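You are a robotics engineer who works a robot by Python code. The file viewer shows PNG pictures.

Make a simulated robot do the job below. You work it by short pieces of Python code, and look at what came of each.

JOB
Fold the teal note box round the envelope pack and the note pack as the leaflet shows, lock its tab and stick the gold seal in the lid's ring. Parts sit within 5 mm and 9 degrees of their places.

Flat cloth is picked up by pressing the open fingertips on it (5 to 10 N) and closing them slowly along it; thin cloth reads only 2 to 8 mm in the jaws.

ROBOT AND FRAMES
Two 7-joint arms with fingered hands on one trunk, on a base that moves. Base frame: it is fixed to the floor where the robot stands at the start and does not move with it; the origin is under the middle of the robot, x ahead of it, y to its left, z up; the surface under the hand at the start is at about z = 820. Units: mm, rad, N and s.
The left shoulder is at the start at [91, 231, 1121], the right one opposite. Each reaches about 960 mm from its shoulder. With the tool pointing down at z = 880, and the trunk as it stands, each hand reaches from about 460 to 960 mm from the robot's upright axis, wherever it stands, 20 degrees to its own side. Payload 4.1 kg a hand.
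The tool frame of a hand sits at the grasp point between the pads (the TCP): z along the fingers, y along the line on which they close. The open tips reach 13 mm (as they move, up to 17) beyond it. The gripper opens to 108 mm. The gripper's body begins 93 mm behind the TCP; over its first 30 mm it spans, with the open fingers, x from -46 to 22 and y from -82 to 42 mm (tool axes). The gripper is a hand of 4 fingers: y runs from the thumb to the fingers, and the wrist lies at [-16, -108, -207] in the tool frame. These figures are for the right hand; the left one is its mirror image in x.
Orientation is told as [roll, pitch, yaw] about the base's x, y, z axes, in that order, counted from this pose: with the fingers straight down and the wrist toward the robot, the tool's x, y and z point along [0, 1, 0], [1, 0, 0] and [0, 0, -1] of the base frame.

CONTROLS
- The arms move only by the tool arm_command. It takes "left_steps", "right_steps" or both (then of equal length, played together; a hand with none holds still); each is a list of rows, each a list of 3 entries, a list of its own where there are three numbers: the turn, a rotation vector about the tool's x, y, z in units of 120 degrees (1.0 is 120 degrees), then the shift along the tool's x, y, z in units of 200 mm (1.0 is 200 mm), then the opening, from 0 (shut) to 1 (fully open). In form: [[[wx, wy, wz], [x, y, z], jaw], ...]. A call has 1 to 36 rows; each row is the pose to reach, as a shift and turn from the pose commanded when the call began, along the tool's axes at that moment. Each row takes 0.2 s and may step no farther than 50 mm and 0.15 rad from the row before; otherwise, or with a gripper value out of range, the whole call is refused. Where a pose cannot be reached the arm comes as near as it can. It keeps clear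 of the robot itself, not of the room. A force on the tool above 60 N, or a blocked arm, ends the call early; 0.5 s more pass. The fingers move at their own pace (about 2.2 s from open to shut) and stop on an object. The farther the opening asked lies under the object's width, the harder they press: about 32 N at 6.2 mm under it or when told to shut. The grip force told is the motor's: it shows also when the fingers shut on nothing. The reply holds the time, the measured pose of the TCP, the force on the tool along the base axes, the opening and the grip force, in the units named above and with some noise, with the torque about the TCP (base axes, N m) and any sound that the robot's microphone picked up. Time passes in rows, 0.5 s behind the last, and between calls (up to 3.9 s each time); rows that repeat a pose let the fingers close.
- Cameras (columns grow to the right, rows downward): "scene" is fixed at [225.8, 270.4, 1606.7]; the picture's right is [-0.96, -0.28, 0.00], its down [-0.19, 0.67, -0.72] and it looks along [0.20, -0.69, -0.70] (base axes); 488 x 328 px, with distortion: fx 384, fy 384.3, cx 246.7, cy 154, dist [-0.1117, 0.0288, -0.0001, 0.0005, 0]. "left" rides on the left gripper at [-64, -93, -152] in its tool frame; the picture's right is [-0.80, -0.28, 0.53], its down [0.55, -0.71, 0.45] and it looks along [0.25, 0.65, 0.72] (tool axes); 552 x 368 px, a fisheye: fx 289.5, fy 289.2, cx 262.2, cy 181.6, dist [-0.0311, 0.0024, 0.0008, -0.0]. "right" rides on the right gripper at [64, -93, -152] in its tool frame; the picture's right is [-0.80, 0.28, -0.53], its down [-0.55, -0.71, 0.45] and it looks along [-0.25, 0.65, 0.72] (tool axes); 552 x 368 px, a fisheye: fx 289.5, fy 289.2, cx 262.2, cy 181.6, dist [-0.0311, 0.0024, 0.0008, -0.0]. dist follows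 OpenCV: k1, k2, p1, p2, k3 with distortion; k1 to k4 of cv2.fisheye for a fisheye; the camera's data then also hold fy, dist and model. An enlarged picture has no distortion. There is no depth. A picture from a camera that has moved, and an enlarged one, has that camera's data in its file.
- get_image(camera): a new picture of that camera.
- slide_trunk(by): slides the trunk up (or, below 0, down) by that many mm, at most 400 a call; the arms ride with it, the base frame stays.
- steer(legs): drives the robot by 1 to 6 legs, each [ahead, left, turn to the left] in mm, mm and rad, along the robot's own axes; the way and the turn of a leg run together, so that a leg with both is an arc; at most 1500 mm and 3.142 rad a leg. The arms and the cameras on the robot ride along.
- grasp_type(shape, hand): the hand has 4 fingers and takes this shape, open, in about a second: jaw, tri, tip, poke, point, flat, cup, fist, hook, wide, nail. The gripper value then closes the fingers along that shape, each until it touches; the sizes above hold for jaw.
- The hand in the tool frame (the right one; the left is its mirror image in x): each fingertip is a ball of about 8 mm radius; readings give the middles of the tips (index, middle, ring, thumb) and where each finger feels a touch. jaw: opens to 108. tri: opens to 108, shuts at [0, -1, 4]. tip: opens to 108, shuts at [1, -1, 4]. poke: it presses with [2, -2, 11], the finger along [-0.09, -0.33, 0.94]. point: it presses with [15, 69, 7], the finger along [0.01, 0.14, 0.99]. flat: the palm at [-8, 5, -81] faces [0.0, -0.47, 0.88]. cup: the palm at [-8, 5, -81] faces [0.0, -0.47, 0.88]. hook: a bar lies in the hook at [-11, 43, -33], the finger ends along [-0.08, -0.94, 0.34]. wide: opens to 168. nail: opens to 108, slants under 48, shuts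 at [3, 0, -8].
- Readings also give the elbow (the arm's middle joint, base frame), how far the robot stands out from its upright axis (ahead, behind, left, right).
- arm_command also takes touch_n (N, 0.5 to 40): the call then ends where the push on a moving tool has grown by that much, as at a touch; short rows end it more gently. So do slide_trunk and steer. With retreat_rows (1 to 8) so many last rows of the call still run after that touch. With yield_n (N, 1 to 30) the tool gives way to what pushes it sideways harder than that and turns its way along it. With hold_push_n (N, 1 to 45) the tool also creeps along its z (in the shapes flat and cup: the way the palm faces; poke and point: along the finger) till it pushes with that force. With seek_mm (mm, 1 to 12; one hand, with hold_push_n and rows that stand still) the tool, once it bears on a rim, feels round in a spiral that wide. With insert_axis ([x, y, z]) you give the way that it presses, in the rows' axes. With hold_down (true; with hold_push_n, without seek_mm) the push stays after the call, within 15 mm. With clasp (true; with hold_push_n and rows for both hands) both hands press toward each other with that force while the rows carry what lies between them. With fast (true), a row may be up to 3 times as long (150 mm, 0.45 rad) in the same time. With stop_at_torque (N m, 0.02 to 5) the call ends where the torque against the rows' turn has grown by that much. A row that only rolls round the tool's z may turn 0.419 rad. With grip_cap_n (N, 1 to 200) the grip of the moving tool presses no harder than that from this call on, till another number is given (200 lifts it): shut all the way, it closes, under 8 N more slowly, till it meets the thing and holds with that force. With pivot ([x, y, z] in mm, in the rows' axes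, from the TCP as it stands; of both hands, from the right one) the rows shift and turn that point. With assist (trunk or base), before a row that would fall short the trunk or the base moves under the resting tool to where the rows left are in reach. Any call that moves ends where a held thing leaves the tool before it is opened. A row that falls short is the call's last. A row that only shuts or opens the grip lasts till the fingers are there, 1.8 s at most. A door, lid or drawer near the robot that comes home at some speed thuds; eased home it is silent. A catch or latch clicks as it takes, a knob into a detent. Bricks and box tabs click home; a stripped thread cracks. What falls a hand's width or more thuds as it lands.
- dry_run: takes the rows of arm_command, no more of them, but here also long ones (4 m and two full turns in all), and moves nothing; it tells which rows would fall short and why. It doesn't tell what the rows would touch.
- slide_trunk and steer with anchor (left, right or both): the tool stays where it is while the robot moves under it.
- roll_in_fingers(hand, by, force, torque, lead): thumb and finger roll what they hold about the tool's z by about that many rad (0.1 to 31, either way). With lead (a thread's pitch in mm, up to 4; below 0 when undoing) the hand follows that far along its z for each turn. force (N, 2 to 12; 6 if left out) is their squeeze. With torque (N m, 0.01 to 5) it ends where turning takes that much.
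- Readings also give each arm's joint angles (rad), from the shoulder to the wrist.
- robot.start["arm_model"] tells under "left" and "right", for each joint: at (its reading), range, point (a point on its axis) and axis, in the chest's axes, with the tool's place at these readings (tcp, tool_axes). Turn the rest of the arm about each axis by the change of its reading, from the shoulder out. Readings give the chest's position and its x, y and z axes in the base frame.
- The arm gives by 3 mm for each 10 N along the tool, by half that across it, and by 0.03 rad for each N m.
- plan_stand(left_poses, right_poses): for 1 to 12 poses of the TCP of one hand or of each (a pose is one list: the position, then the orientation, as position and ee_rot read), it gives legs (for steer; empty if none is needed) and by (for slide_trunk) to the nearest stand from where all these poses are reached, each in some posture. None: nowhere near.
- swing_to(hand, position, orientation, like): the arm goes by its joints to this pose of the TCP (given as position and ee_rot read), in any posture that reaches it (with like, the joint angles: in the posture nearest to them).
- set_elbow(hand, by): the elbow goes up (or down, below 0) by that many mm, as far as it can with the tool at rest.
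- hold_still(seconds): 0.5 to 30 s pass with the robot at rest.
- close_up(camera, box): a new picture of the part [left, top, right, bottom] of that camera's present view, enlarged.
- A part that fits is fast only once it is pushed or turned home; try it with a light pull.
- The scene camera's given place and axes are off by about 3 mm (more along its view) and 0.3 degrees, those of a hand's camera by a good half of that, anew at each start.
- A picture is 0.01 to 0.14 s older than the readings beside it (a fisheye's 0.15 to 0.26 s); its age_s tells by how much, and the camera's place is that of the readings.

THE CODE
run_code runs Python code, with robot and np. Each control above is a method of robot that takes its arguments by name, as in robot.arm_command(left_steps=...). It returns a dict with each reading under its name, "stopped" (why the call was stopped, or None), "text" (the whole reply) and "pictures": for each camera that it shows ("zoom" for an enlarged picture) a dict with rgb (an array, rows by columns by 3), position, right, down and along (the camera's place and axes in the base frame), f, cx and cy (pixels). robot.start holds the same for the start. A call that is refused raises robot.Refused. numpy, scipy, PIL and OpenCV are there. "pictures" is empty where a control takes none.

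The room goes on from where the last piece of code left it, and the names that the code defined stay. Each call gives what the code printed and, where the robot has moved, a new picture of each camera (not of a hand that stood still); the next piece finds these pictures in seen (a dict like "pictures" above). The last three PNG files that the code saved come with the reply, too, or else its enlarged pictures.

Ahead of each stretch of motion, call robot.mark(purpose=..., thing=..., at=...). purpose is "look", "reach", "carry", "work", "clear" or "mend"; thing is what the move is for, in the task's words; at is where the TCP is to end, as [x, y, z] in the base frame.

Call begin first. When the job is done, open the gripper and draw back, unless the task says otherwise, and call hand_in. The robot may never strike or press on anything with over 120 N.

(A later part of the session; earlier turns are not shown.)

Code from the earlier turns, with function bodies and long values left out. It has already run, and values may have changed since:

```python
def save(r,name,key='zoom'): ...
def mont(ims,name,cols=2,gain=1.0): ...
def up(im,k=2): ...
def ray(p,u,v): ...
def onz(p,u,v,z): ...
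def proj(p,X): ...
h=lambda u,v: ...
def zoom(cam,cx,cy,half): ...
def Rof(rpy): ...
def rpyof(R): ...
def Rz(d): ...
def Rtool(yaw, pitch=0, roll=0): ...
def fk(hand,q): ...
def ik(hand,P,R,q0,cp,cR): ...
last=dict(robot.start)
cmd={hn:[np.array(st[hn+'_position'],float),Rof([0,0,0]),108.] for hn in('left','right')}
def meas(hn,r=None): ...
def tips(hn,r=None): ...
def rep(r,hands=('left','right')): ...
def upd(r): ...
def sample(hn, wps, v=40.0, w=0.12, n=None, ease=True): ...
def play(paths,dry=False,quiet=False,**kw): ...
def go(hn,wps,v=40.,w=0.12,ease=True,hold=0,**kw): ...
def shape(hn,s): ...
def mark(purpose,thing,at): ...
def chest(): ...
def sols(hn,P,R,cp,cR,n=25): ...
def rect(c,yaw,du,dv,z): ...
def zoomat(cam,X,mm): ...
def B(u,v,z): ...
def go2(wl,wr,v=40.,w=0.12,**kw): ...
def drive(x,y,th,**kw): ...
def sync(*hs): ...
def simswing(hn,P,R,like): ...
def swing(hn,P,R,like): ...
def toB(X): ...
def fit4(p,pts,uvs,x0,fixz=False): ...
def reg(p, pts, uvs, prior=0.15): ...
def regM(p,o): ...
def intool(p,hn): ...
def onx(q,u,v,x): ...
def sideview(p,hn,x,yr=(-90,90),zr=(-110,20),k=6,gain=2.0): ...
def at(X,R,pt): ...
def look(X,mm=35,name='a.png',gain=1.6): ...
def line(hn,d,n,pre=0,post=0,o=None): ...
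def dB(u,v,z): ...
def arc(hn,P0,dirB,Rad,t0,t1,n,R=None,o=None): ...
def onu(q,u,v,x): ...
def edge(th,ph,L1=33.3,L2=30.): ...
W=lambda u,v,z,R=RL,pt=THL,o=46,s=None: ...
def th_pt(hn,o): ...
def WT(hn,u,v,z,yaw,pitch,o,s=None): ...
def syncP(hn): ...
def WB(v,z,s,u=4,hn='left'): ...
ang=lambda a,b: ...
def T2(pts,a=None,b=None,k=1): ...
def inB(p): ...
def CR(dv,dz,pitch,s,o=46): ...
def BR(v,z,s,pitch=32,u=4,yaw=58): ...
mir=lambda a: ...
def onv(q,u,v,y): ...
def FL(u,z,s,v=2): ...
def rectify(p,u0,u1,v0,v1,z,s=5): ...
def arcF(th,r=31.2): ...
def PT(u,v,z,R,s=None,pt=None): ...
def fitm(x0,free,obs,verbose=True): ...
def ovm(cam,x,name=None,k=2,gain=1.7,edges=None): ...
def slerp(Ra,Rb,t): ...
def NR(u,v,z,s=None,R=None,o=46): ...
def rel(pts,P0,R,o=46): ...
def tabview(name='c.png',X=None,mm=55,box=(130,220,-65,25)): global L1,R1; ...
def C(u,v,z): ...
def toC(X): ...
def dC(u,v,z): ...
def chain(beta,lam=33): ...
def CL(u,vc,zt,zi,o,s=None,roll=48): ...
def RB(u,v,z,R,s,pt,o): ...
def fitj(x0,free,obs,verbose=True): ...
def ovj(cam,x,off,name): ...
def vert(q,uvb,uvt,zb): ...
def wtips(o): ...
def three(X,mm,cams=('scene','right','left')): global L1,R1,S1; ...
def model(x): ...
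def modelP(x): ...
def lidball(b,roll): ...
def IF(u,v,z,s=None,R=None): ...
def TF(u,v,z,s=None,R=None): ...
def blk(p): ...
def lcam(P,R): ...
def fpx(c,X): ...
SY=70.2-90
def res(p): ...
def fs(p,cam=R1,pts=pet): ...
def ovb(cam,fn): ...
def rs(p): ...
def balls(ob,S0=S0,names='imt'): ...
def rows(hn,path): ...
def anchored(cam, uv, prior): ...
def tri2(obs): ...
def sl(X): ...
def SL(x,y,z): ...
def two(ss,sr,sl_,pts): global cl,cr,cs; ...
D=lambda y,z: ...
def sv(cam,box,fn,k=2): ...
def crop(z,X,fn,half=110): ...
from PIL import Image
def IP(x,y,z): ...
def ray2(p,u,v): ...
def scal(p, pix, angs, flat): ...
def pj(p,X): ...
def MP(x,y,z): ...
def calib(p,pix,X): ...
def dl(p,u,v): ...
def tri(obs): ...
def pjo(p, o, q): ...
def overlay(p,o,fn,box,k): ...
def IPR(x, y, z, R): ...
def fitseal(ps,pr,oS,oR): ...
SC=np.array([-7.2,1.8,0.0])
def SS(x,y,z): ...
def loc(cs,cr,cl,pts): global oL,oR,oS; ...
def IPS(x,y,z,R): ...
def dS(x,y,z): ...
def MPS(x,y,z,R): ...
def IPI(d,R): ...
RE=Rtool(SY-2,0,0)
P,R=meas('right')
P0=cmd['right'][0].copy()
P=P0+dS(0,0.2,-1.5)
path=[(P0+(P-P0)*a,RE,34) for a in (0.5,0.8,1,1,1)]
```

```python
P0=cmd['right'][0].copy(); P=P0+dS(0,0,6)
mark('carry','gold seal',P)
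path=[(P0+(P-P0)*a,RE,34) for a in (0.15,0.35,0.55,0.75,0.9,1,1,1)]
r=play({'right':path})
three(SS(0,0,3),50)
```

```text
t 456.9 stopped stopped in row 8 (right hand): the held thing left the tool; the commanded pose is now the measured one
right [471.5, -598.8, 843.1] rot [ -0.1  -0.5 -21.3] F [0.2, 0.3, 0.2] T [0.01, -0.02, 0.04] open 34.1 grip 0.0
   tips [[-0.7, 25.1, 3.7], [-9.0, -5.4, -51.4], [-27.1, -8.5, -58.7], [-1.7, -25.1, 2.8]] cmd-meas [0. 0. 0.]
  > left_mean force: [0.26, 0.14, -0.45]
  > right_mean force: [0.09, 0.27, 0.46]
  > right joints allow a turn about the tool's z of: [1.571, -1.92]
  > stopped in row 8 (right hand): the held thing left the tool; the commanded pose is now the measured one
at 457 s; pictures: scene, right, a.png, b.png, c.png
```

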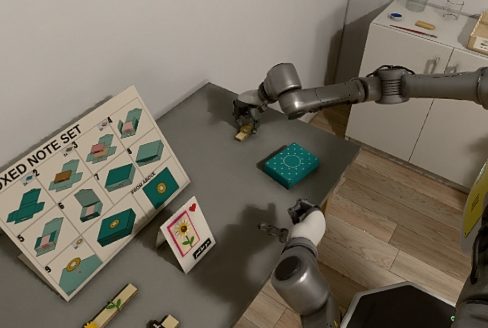

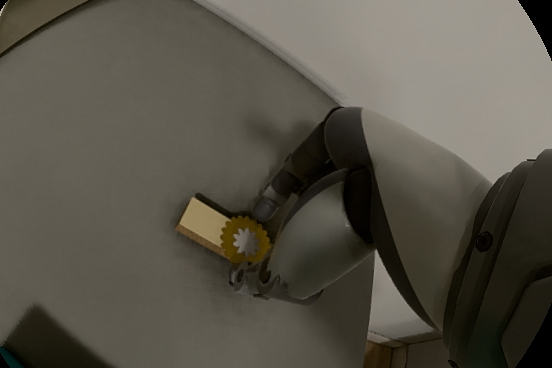

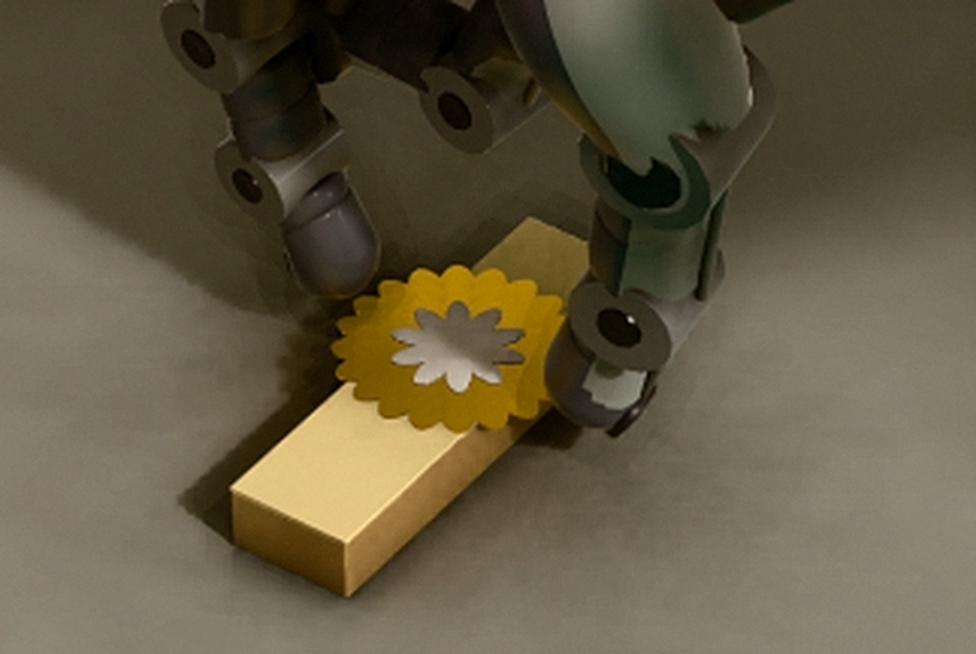

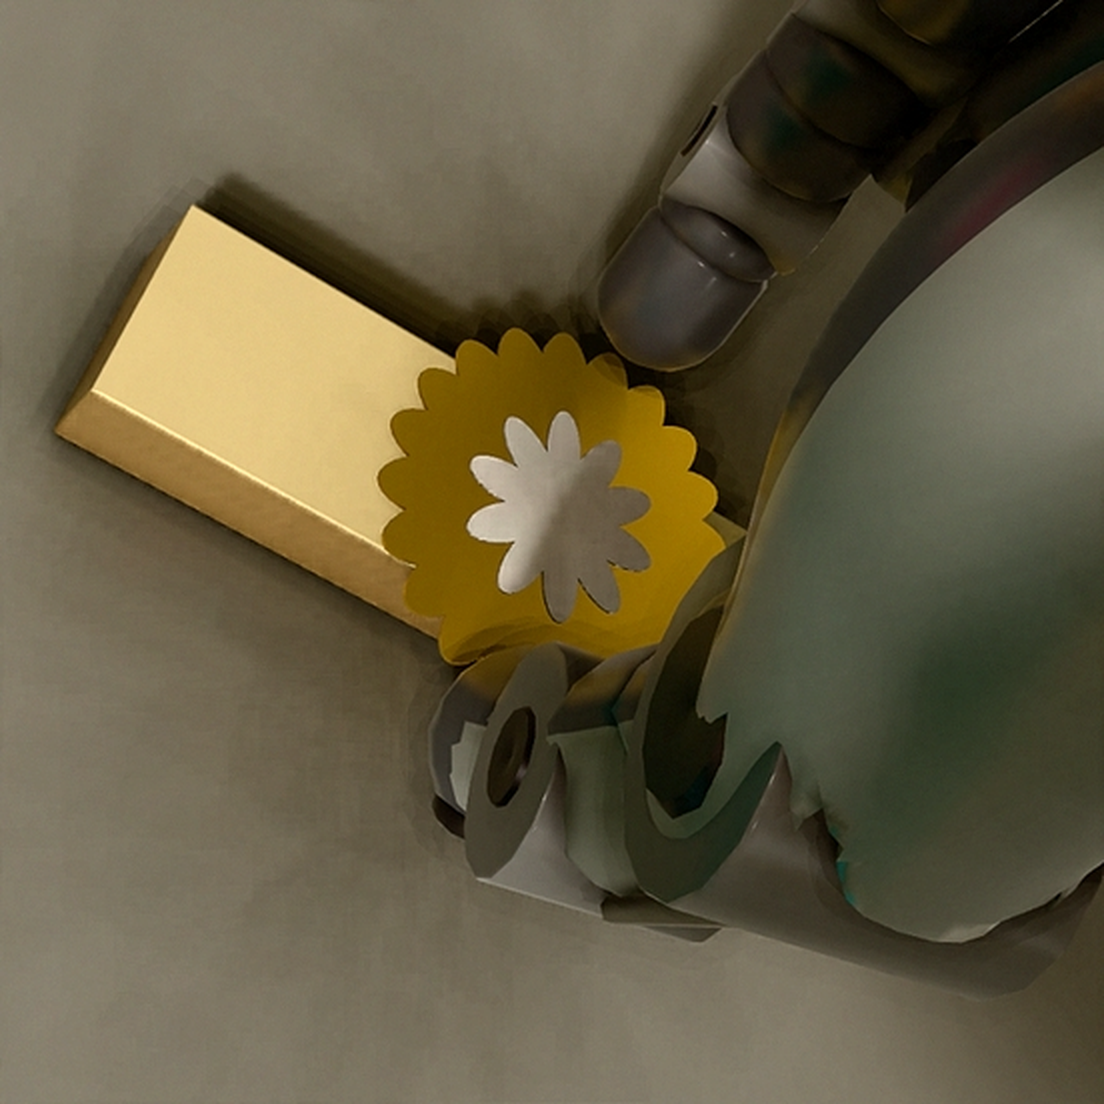

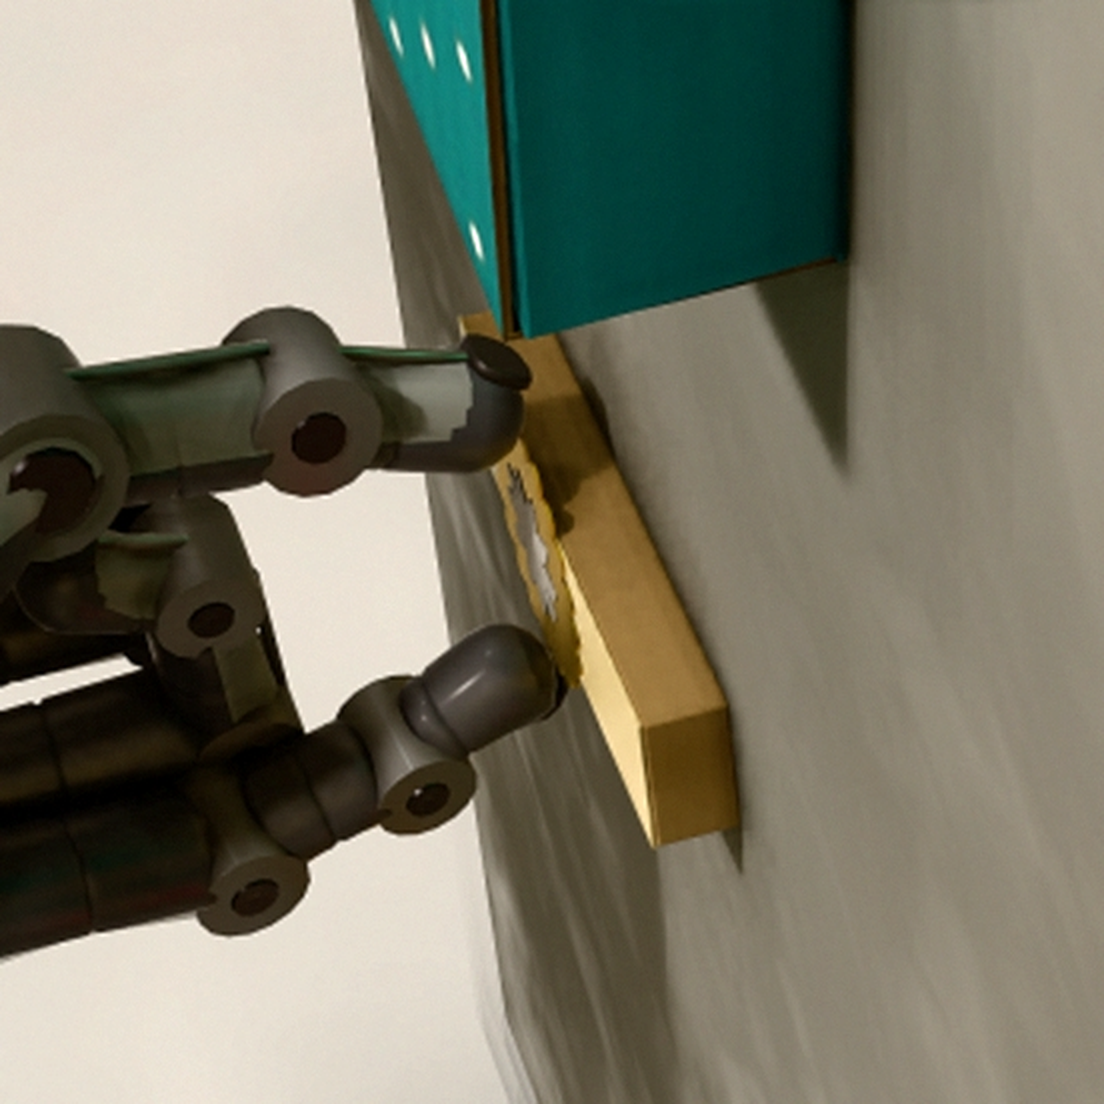

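```python
def tipI(o): return np.array([np.interp(o,[10,14,34,52],[1,1,-0.7,0]),8+o/2-0.3,np.interp(o,[10,14,34,43],[4.6,5.0,4.0,4.3])])
OFF=np.array([2.0,0.4,0.5])
def poseI(ix,o,psi,pitch=0):
    R=Rtool(SY+psi,pitch,0)
    return (SS(*(np.array(ix,float)-OFF))-R@tipI(o),R,o)
seq=[((0,27,7),42,-2),((0,28.5,5.5),42,-2),((0,28.5,2),42,-2),((0,28,-1.5),42,-2),((0,27,-2.7),42,-2),((0,25.3,-2.7),42,-2),((0,23.8,-2.2),42,-2),
     ((0,23,-0.3),42,-2),((0,22,2),42,-2),((0,20,4),42,-2),((0,17.5,5.3),42,-2),((0,15,7),42,-1),((0,13,8.7),42,0),((0,12.5,9.2),42,2)]
os_=[38,34,30,26,22,18,14,10,10,10,10,10]
for i,o in enumerate(os_):
    a=min((i+1)/9,1)
    seq.append(((3.5*a,12.3+0.4*a,9.2),o,2+33*a))
path=[poseI(*s) for s in seq]
mark('reach','gold seal',path[-1][0])
play({'right':path},dry=True)
print([np.round(sl(p[0])-SC,1).tolist() for p in path])
```

```text
every row is in reach
right fingertips at the last pose, as now bent (base frame): [[496.0, -600.0, 841.0], [469.0, -616.0, 896.0], [471.0, -634.0, 904.0], [448.0, -615.0, 842.0]]
[[-0.6, -2.1, 10.8], [-0.6, -0.6, 9.3], [-0.6, -0.6, 5.8], [-0.6, -1.1, 2.3], [-0.6, -2.1, 1.1], [-0.6, -3.8, 1.1], [-0.6, -5.3, 1.6], [-0.6, -6.1, 3.5], [-0.6, -7.1, 5.8], [-0.6, -9.1, 7.8], [-0.6, -11.6, 9.1], [-1.1, -14.1, 10.8], [-1.6, -16.1, 12.5], [-2.6, -16.6, 13.0], [-3.7, -14.7, 12.8], [-4.5, -12.5, 12.7], [-5.6, -10.2, 12.9], [-6.4, -7.8, 13.1], [-6.9, -5.3, 13.3], [-7.1, -2.8, 13.5], [-7.0, -0.3, 13.7], [-6.3, 1.9, 13.3], [-6.6, 2.5, 13.3], [-6.6, 2.5, 13.3], [-6.6, 2.5, 13.3], [-6.6, 2.5, 13.3]]
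at 457 s; pictures: scene
```

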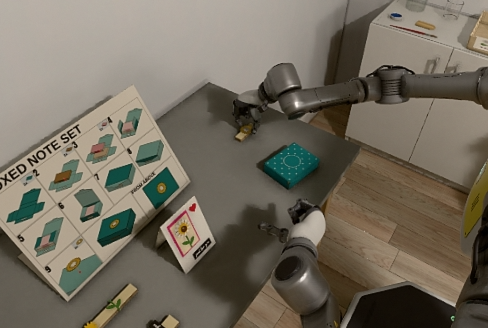

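```python
r=play({'right':path},grip_cap_n=8)
three(SS(0,5,5),45)
```

```text
t 463.2 stopped stopped in row 26 (right hand): the held thing left the tool; the commanded pose is now the measured one
right [472.0, -606.3, 847.1] rot [-0.6 -0.4 15.5] F [-1.1, -0.2, 0.7] T [0.02, 0.01, -0.02] open 8.3 grip 5.0
   tips [[2.7, 6.3, 2.7], [-9.1, -2.2, -59.1], [-26.6, -6.4, -67.2], [0.9, -8.5, 2.5]] cmd-meas [0. 0. 0.]
  > left_mean force: [-0.2, 0.01, 0.05]
  > right_mean force: [0.09, 0.11, -0.14]
  > right_touch: [[1.3, 2.3, 6.3], -, -, [2.7, -0.6, 5.1]]
  > right joints allow a turn about the tool's z of: [2.269, -1.396]
  > stopped in row 26 (right hand): the held thing left the tool; the commanded pose is now the measured one
at 463 s; pictures: scene, right, a.png, b.png, c.png
```

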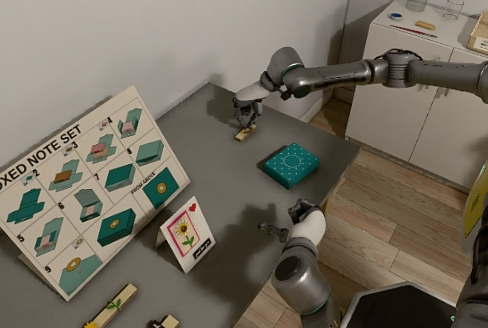

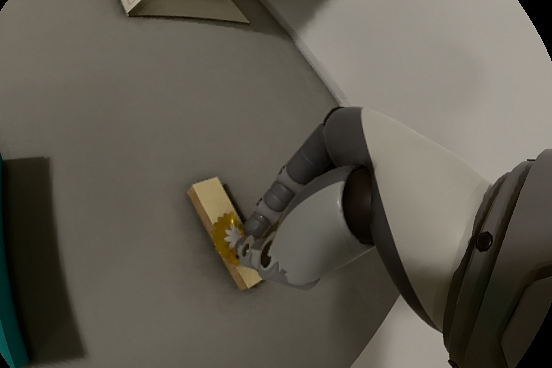

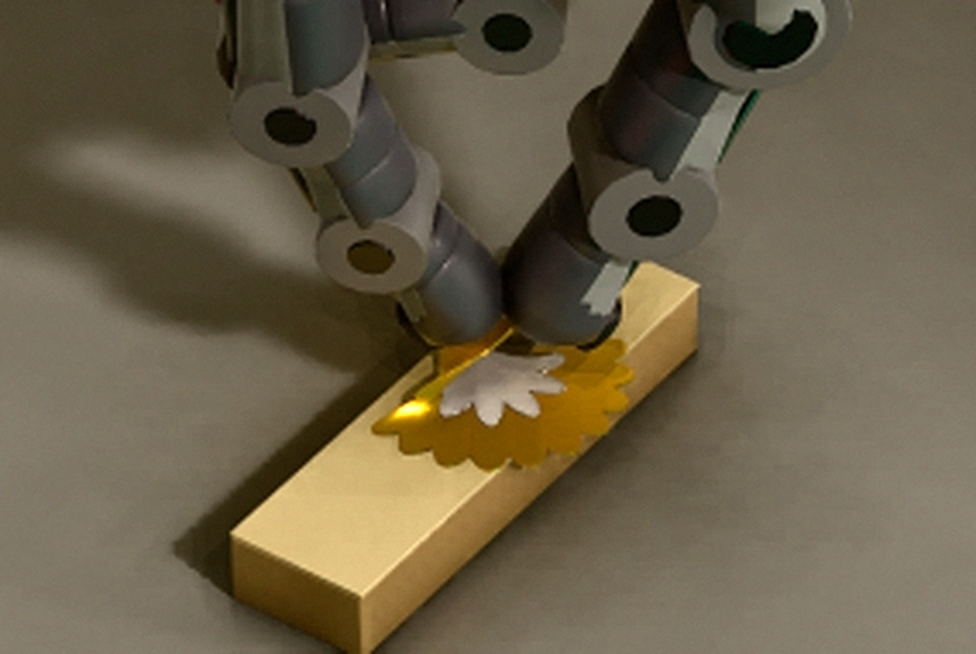

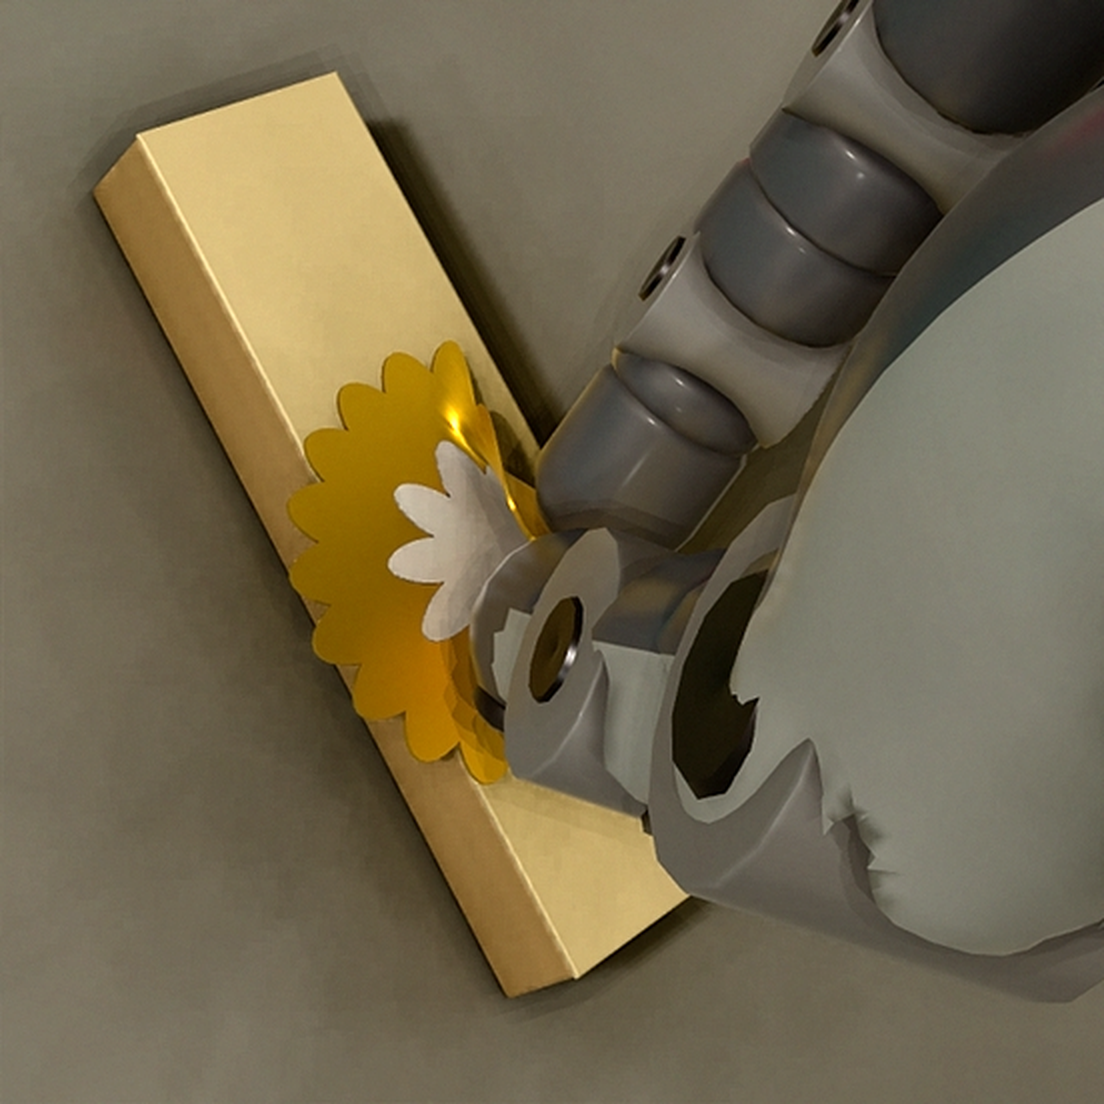

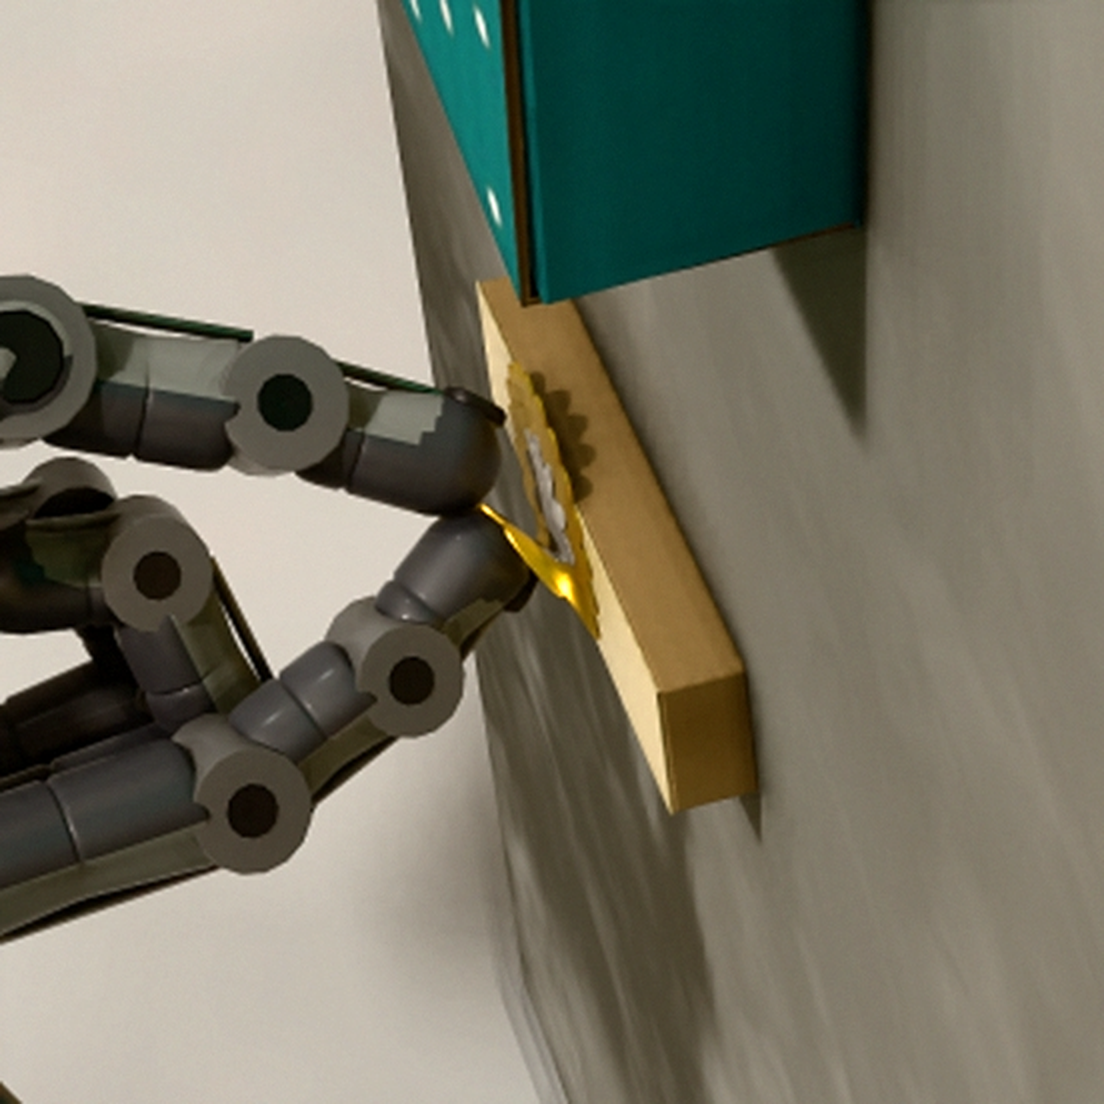

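```python
o=loc([(231,535),(360,597),(362,658)],[(336,71),(137,135),(94,192)],[(673,814),(658,693),(744,671)],
 {'index':((455,300),(612,470),(475,560)),'thumb':((557,295),(550,640),(445,455)),'t17':((371,430),(452,341),(598,637)),'rim':((510,328),None,(481,507))})
P,R=meas('right')
for t in (last['right_fingertips'][0],last['right_fingertips'][3],last['right_touch'][0],last['right_touch'][3]): print(sl(P+R@np.array(t))-SC)
print(sl(path[-1][0])-SC, sl(P)-SC)
```

```text
index SL [-5.6  6.6 11.7] seal [ 1.6  4.8 11.7] err 0.66
thumb SL [-14.8  -5.   11.5] seal [-7.6 -6.8 11.5] err 0.91
t17 SL [11.9  7.5 -0.2] seal [19.1  5.7 -0.2] err 0.3
rim SL [-7.2 -1.6  9.4] seal [-0.  -3.4  9.4] err 0.17
[-1.5  6.6 12.4]
[-11.5  -4.4  12.5]
[-5.   4.2  8.8]
[-5.5  1.  10. ]
[-6.6  2.5 13.3] [-7.3  3.  15.1]
at 463 s; pictures: none, as the robot has not moved
```

```python
OFF=np.array([3.0,-1.5,0.6])
P0,R0_,_=cmd['right']
seq=[((5.5,10.5,11.3),15,36),((5.8,11.5,10.6),15,40),((6.3,12.0,9.8),15,45),((6.8,12.2,9.3),15,50),((7.2,12.2,9.1),15,54),((7.3,12.2,9.1),15,55),((7.3,12.2,9.1),15,55),((7.3,12.2,9.1),15,55)]
path=[(P0,R0_,15)]+[poseI(*s) for s in seq]
print([np.round(sl(p[0])-SC,1).tolist() for p in path])
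mark('reach','gold seal',path[-1][0])
r=play({'right':path})
three(SS(0,5,5),45)
```

```text
[[-7.3, 3.0, 15.1], [-7.2, 0.2, 15.7], [-7.7, 1.9, 15.0], [-8.1, 3.4, 14.2], [-8.4, 4.6, 13.7], [-8.6, 5.5, 13.5], [-8.7, 5.7, 13.5], [-8.7, 5.7, 13.5], [-8.7, 5.7, 13.5]]
t 466.1 stopped None
right [474.9, -608.9, 846.1] rot [-0.7 -0.1 35.3] F [0.6, -0.1, 0.6] T [0.02, 0.01, 0.04] open 15.8 grip 0.1
   tips [[0.2, 10.9, 3.4], [-8.7, -2.8, -58.1], [-26.6, -6.4, -67.2], [1.2, -10.8, 1.9]] cmd-meas [-0.8  0.4 -0.6]
  > left_mean force: [-0.02, -0.22, -0.28]
  > right_mean force: [-0.43, 0.71, 0.55]
  > right joints allow a turn about the tool's z of: [2.618, -0.873]
at 466 s; pictures: scene, right, a.png, b.png, c.png
```

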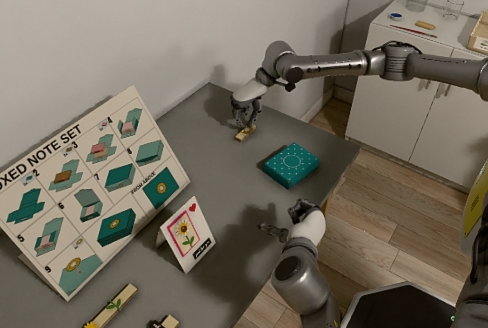

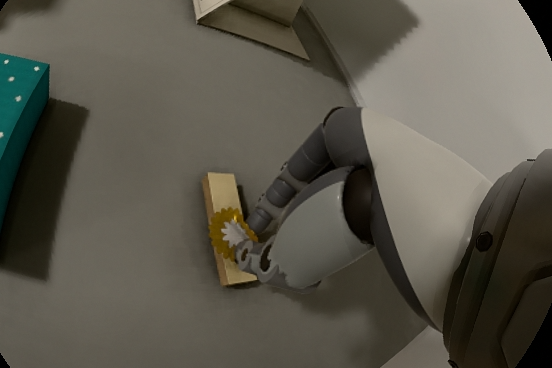

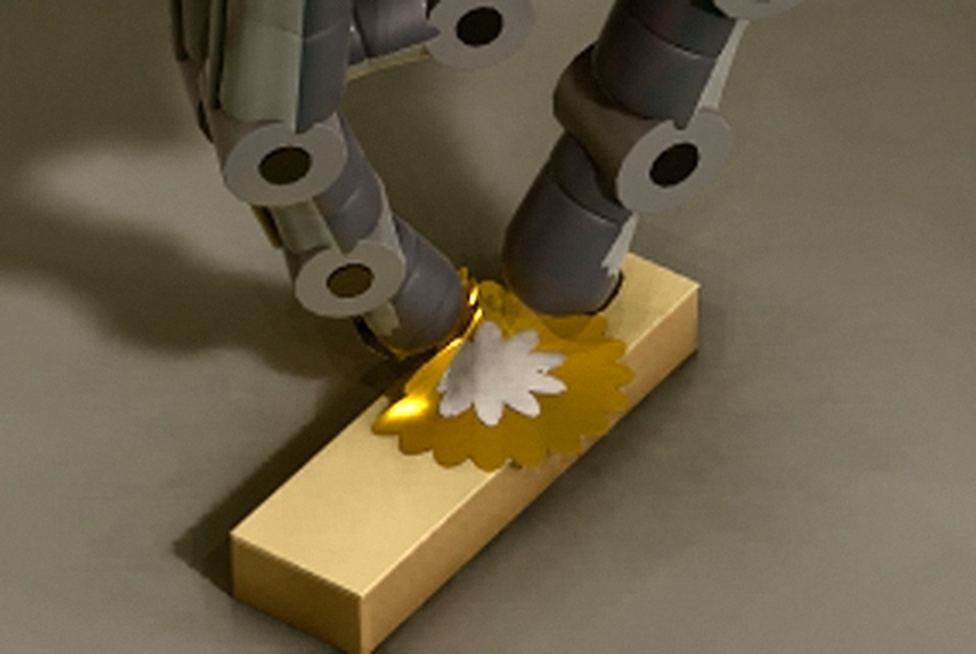

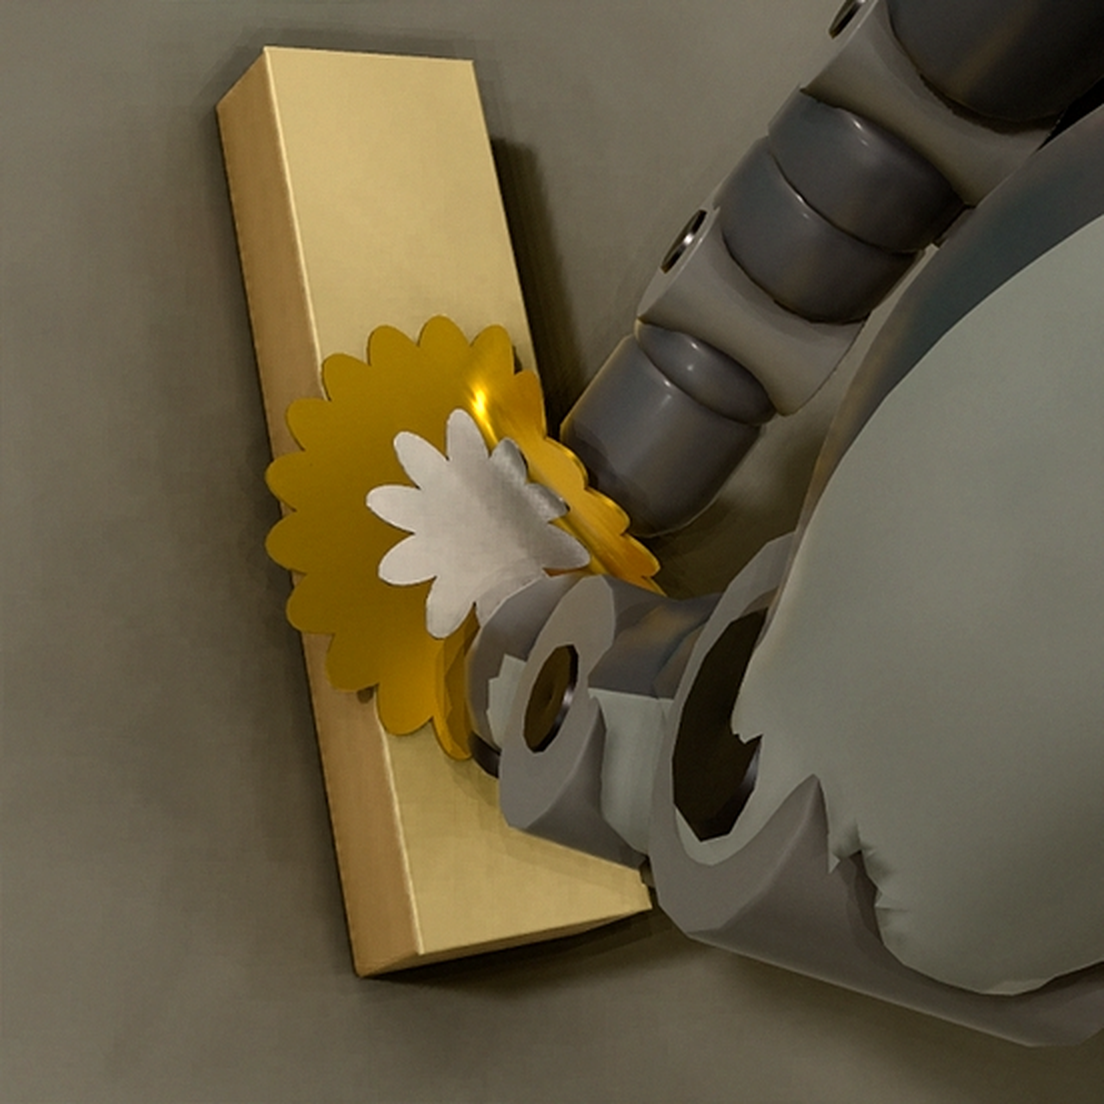

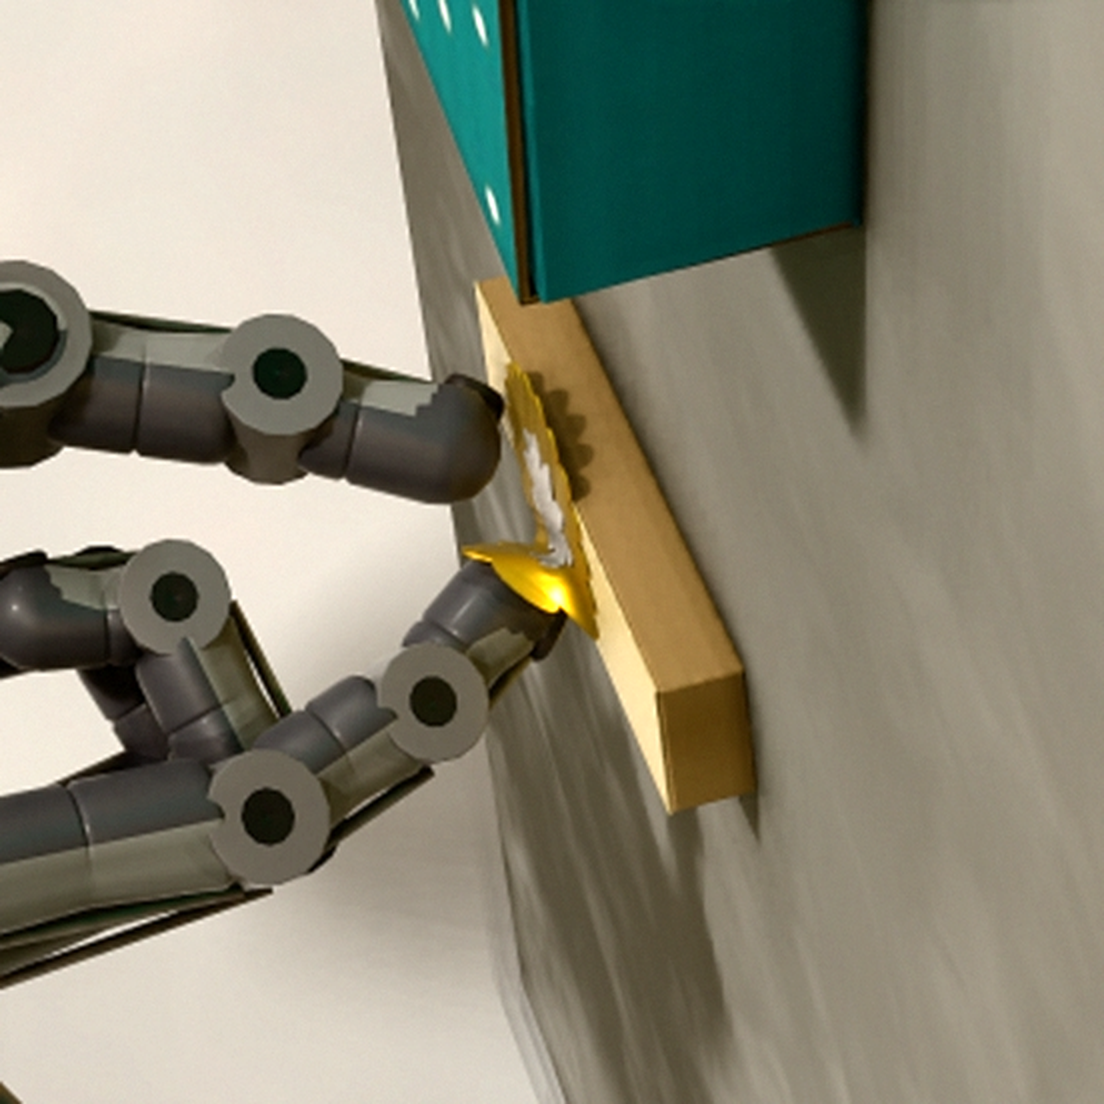

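```python
o=loc([(231,535),(360,597),(362,658)],[(473,60),(265,46),(216,108)],[(671,814),(657,693),(743,671)],
 {'index':((420,308),(640,462),(505,605)),'thumb':((557,262),(550,660),(445,445)),'t17':((371,430),(497,324),(597,637))})
P,R=meas('right')
for t in (last['right_fingertips'][0],last['right_fingertips'][3]): print(sl(P+R@np.array(t))-SC)
for n,bx in (('a',(340,230,680,490)),('c',(400,330,680,680))):
    im=Image.open(n+'.png').crop(bx); im.resize((im.width*3,im.height*3),Image.BICUBIC).save('z'+n+'.png')
```

```text
index SL [-3.8 12.5  8.6] seal [ 3.4 10.7  8.6] err 1.27
thumb SL [-20.5  -0.6  10.7] seal [-13.3  -2.4  10.7] err 0.79
t17 SL [12.2  7.2 -0.1] seal [19.4  5.4 -0.1] err 0.35
[ 0.2 12.7 10.7]
[-17.   -0.5  12.2]
at 466 s; pictures: za.png, zc.png
```

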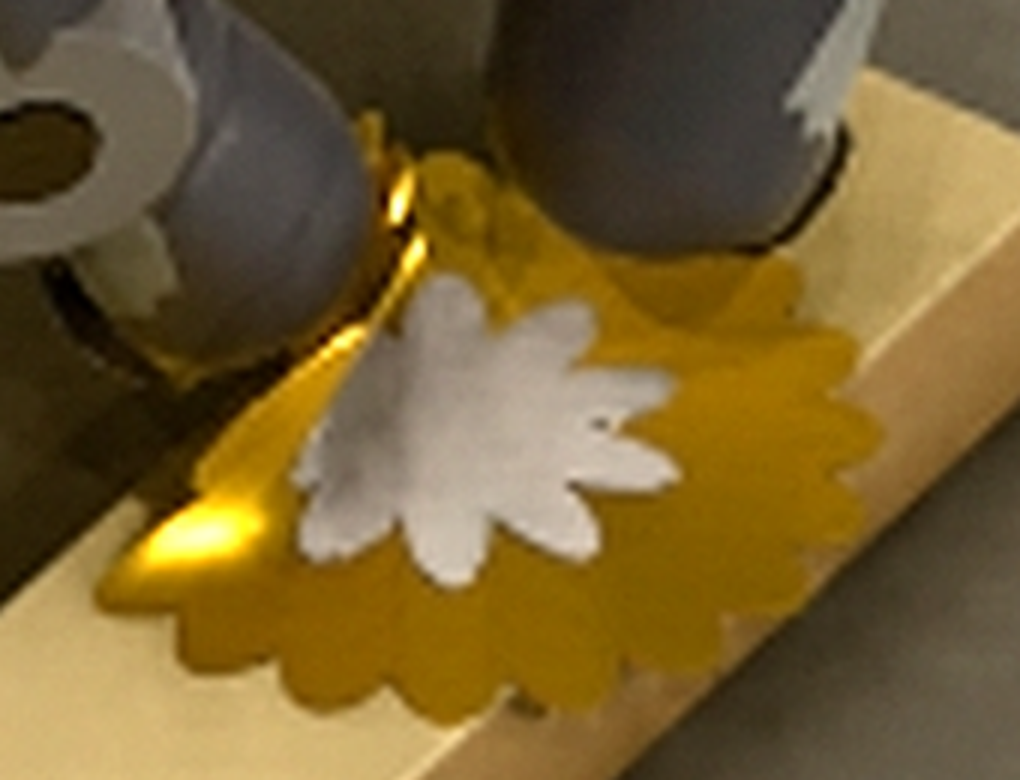

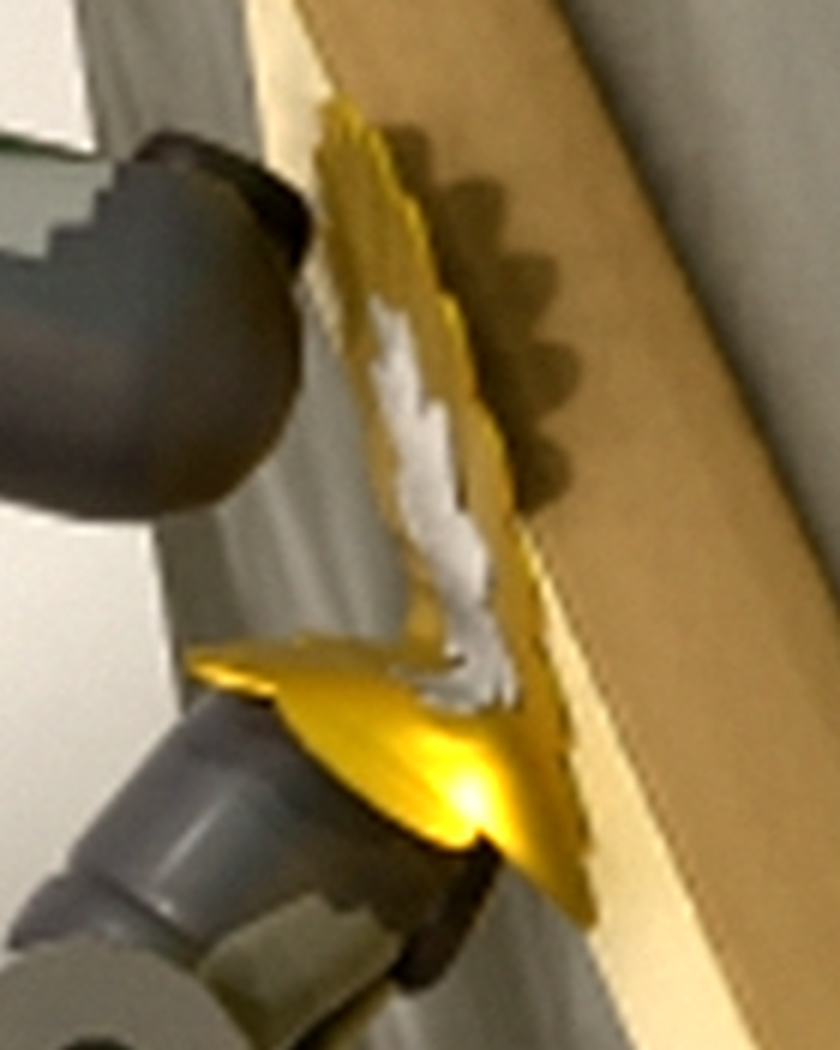

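```python
P0,R0_,_=cmd['right']
R1_=Rtool(SY+63,0,0); P1=P0+dS(0.8,0.3,0)
path=[(P0+(P1-P0)*a,slerp(R0_,R1_,a),20) for a in (0.35,0.7,1,1,1)]
mark('reach','gold seal',P1)
r=play({'right':path})
three(SS(0,5,5),45)
```

```text
t 467.2 stopped None
right [475.1, -608.0, 845.6] rot [-0.7  0.1 43.4] F [-0.2, -0.6, -0.9] T [-0.02, -0.02, -0.04] open 21.3 grip 0.1
   tips [[0.6, 17.8, 4.1], [-9.7, -4.7, -51.4], [-27.1, -9.2, -59.8], [-0.2, -17.8, 2.9]] cmd-meas [-0.4  0.2 -0.1]
  > left_mean force: [-0.04, 0.04, -0.27]
  > right_mean force: [0.04, 0.07, -0.28]
  > right joints allow a turn about the tool's z of: [2.793, -0.873]
at 467 s; pictures: scene, right, a.png, b.png, c.png
```

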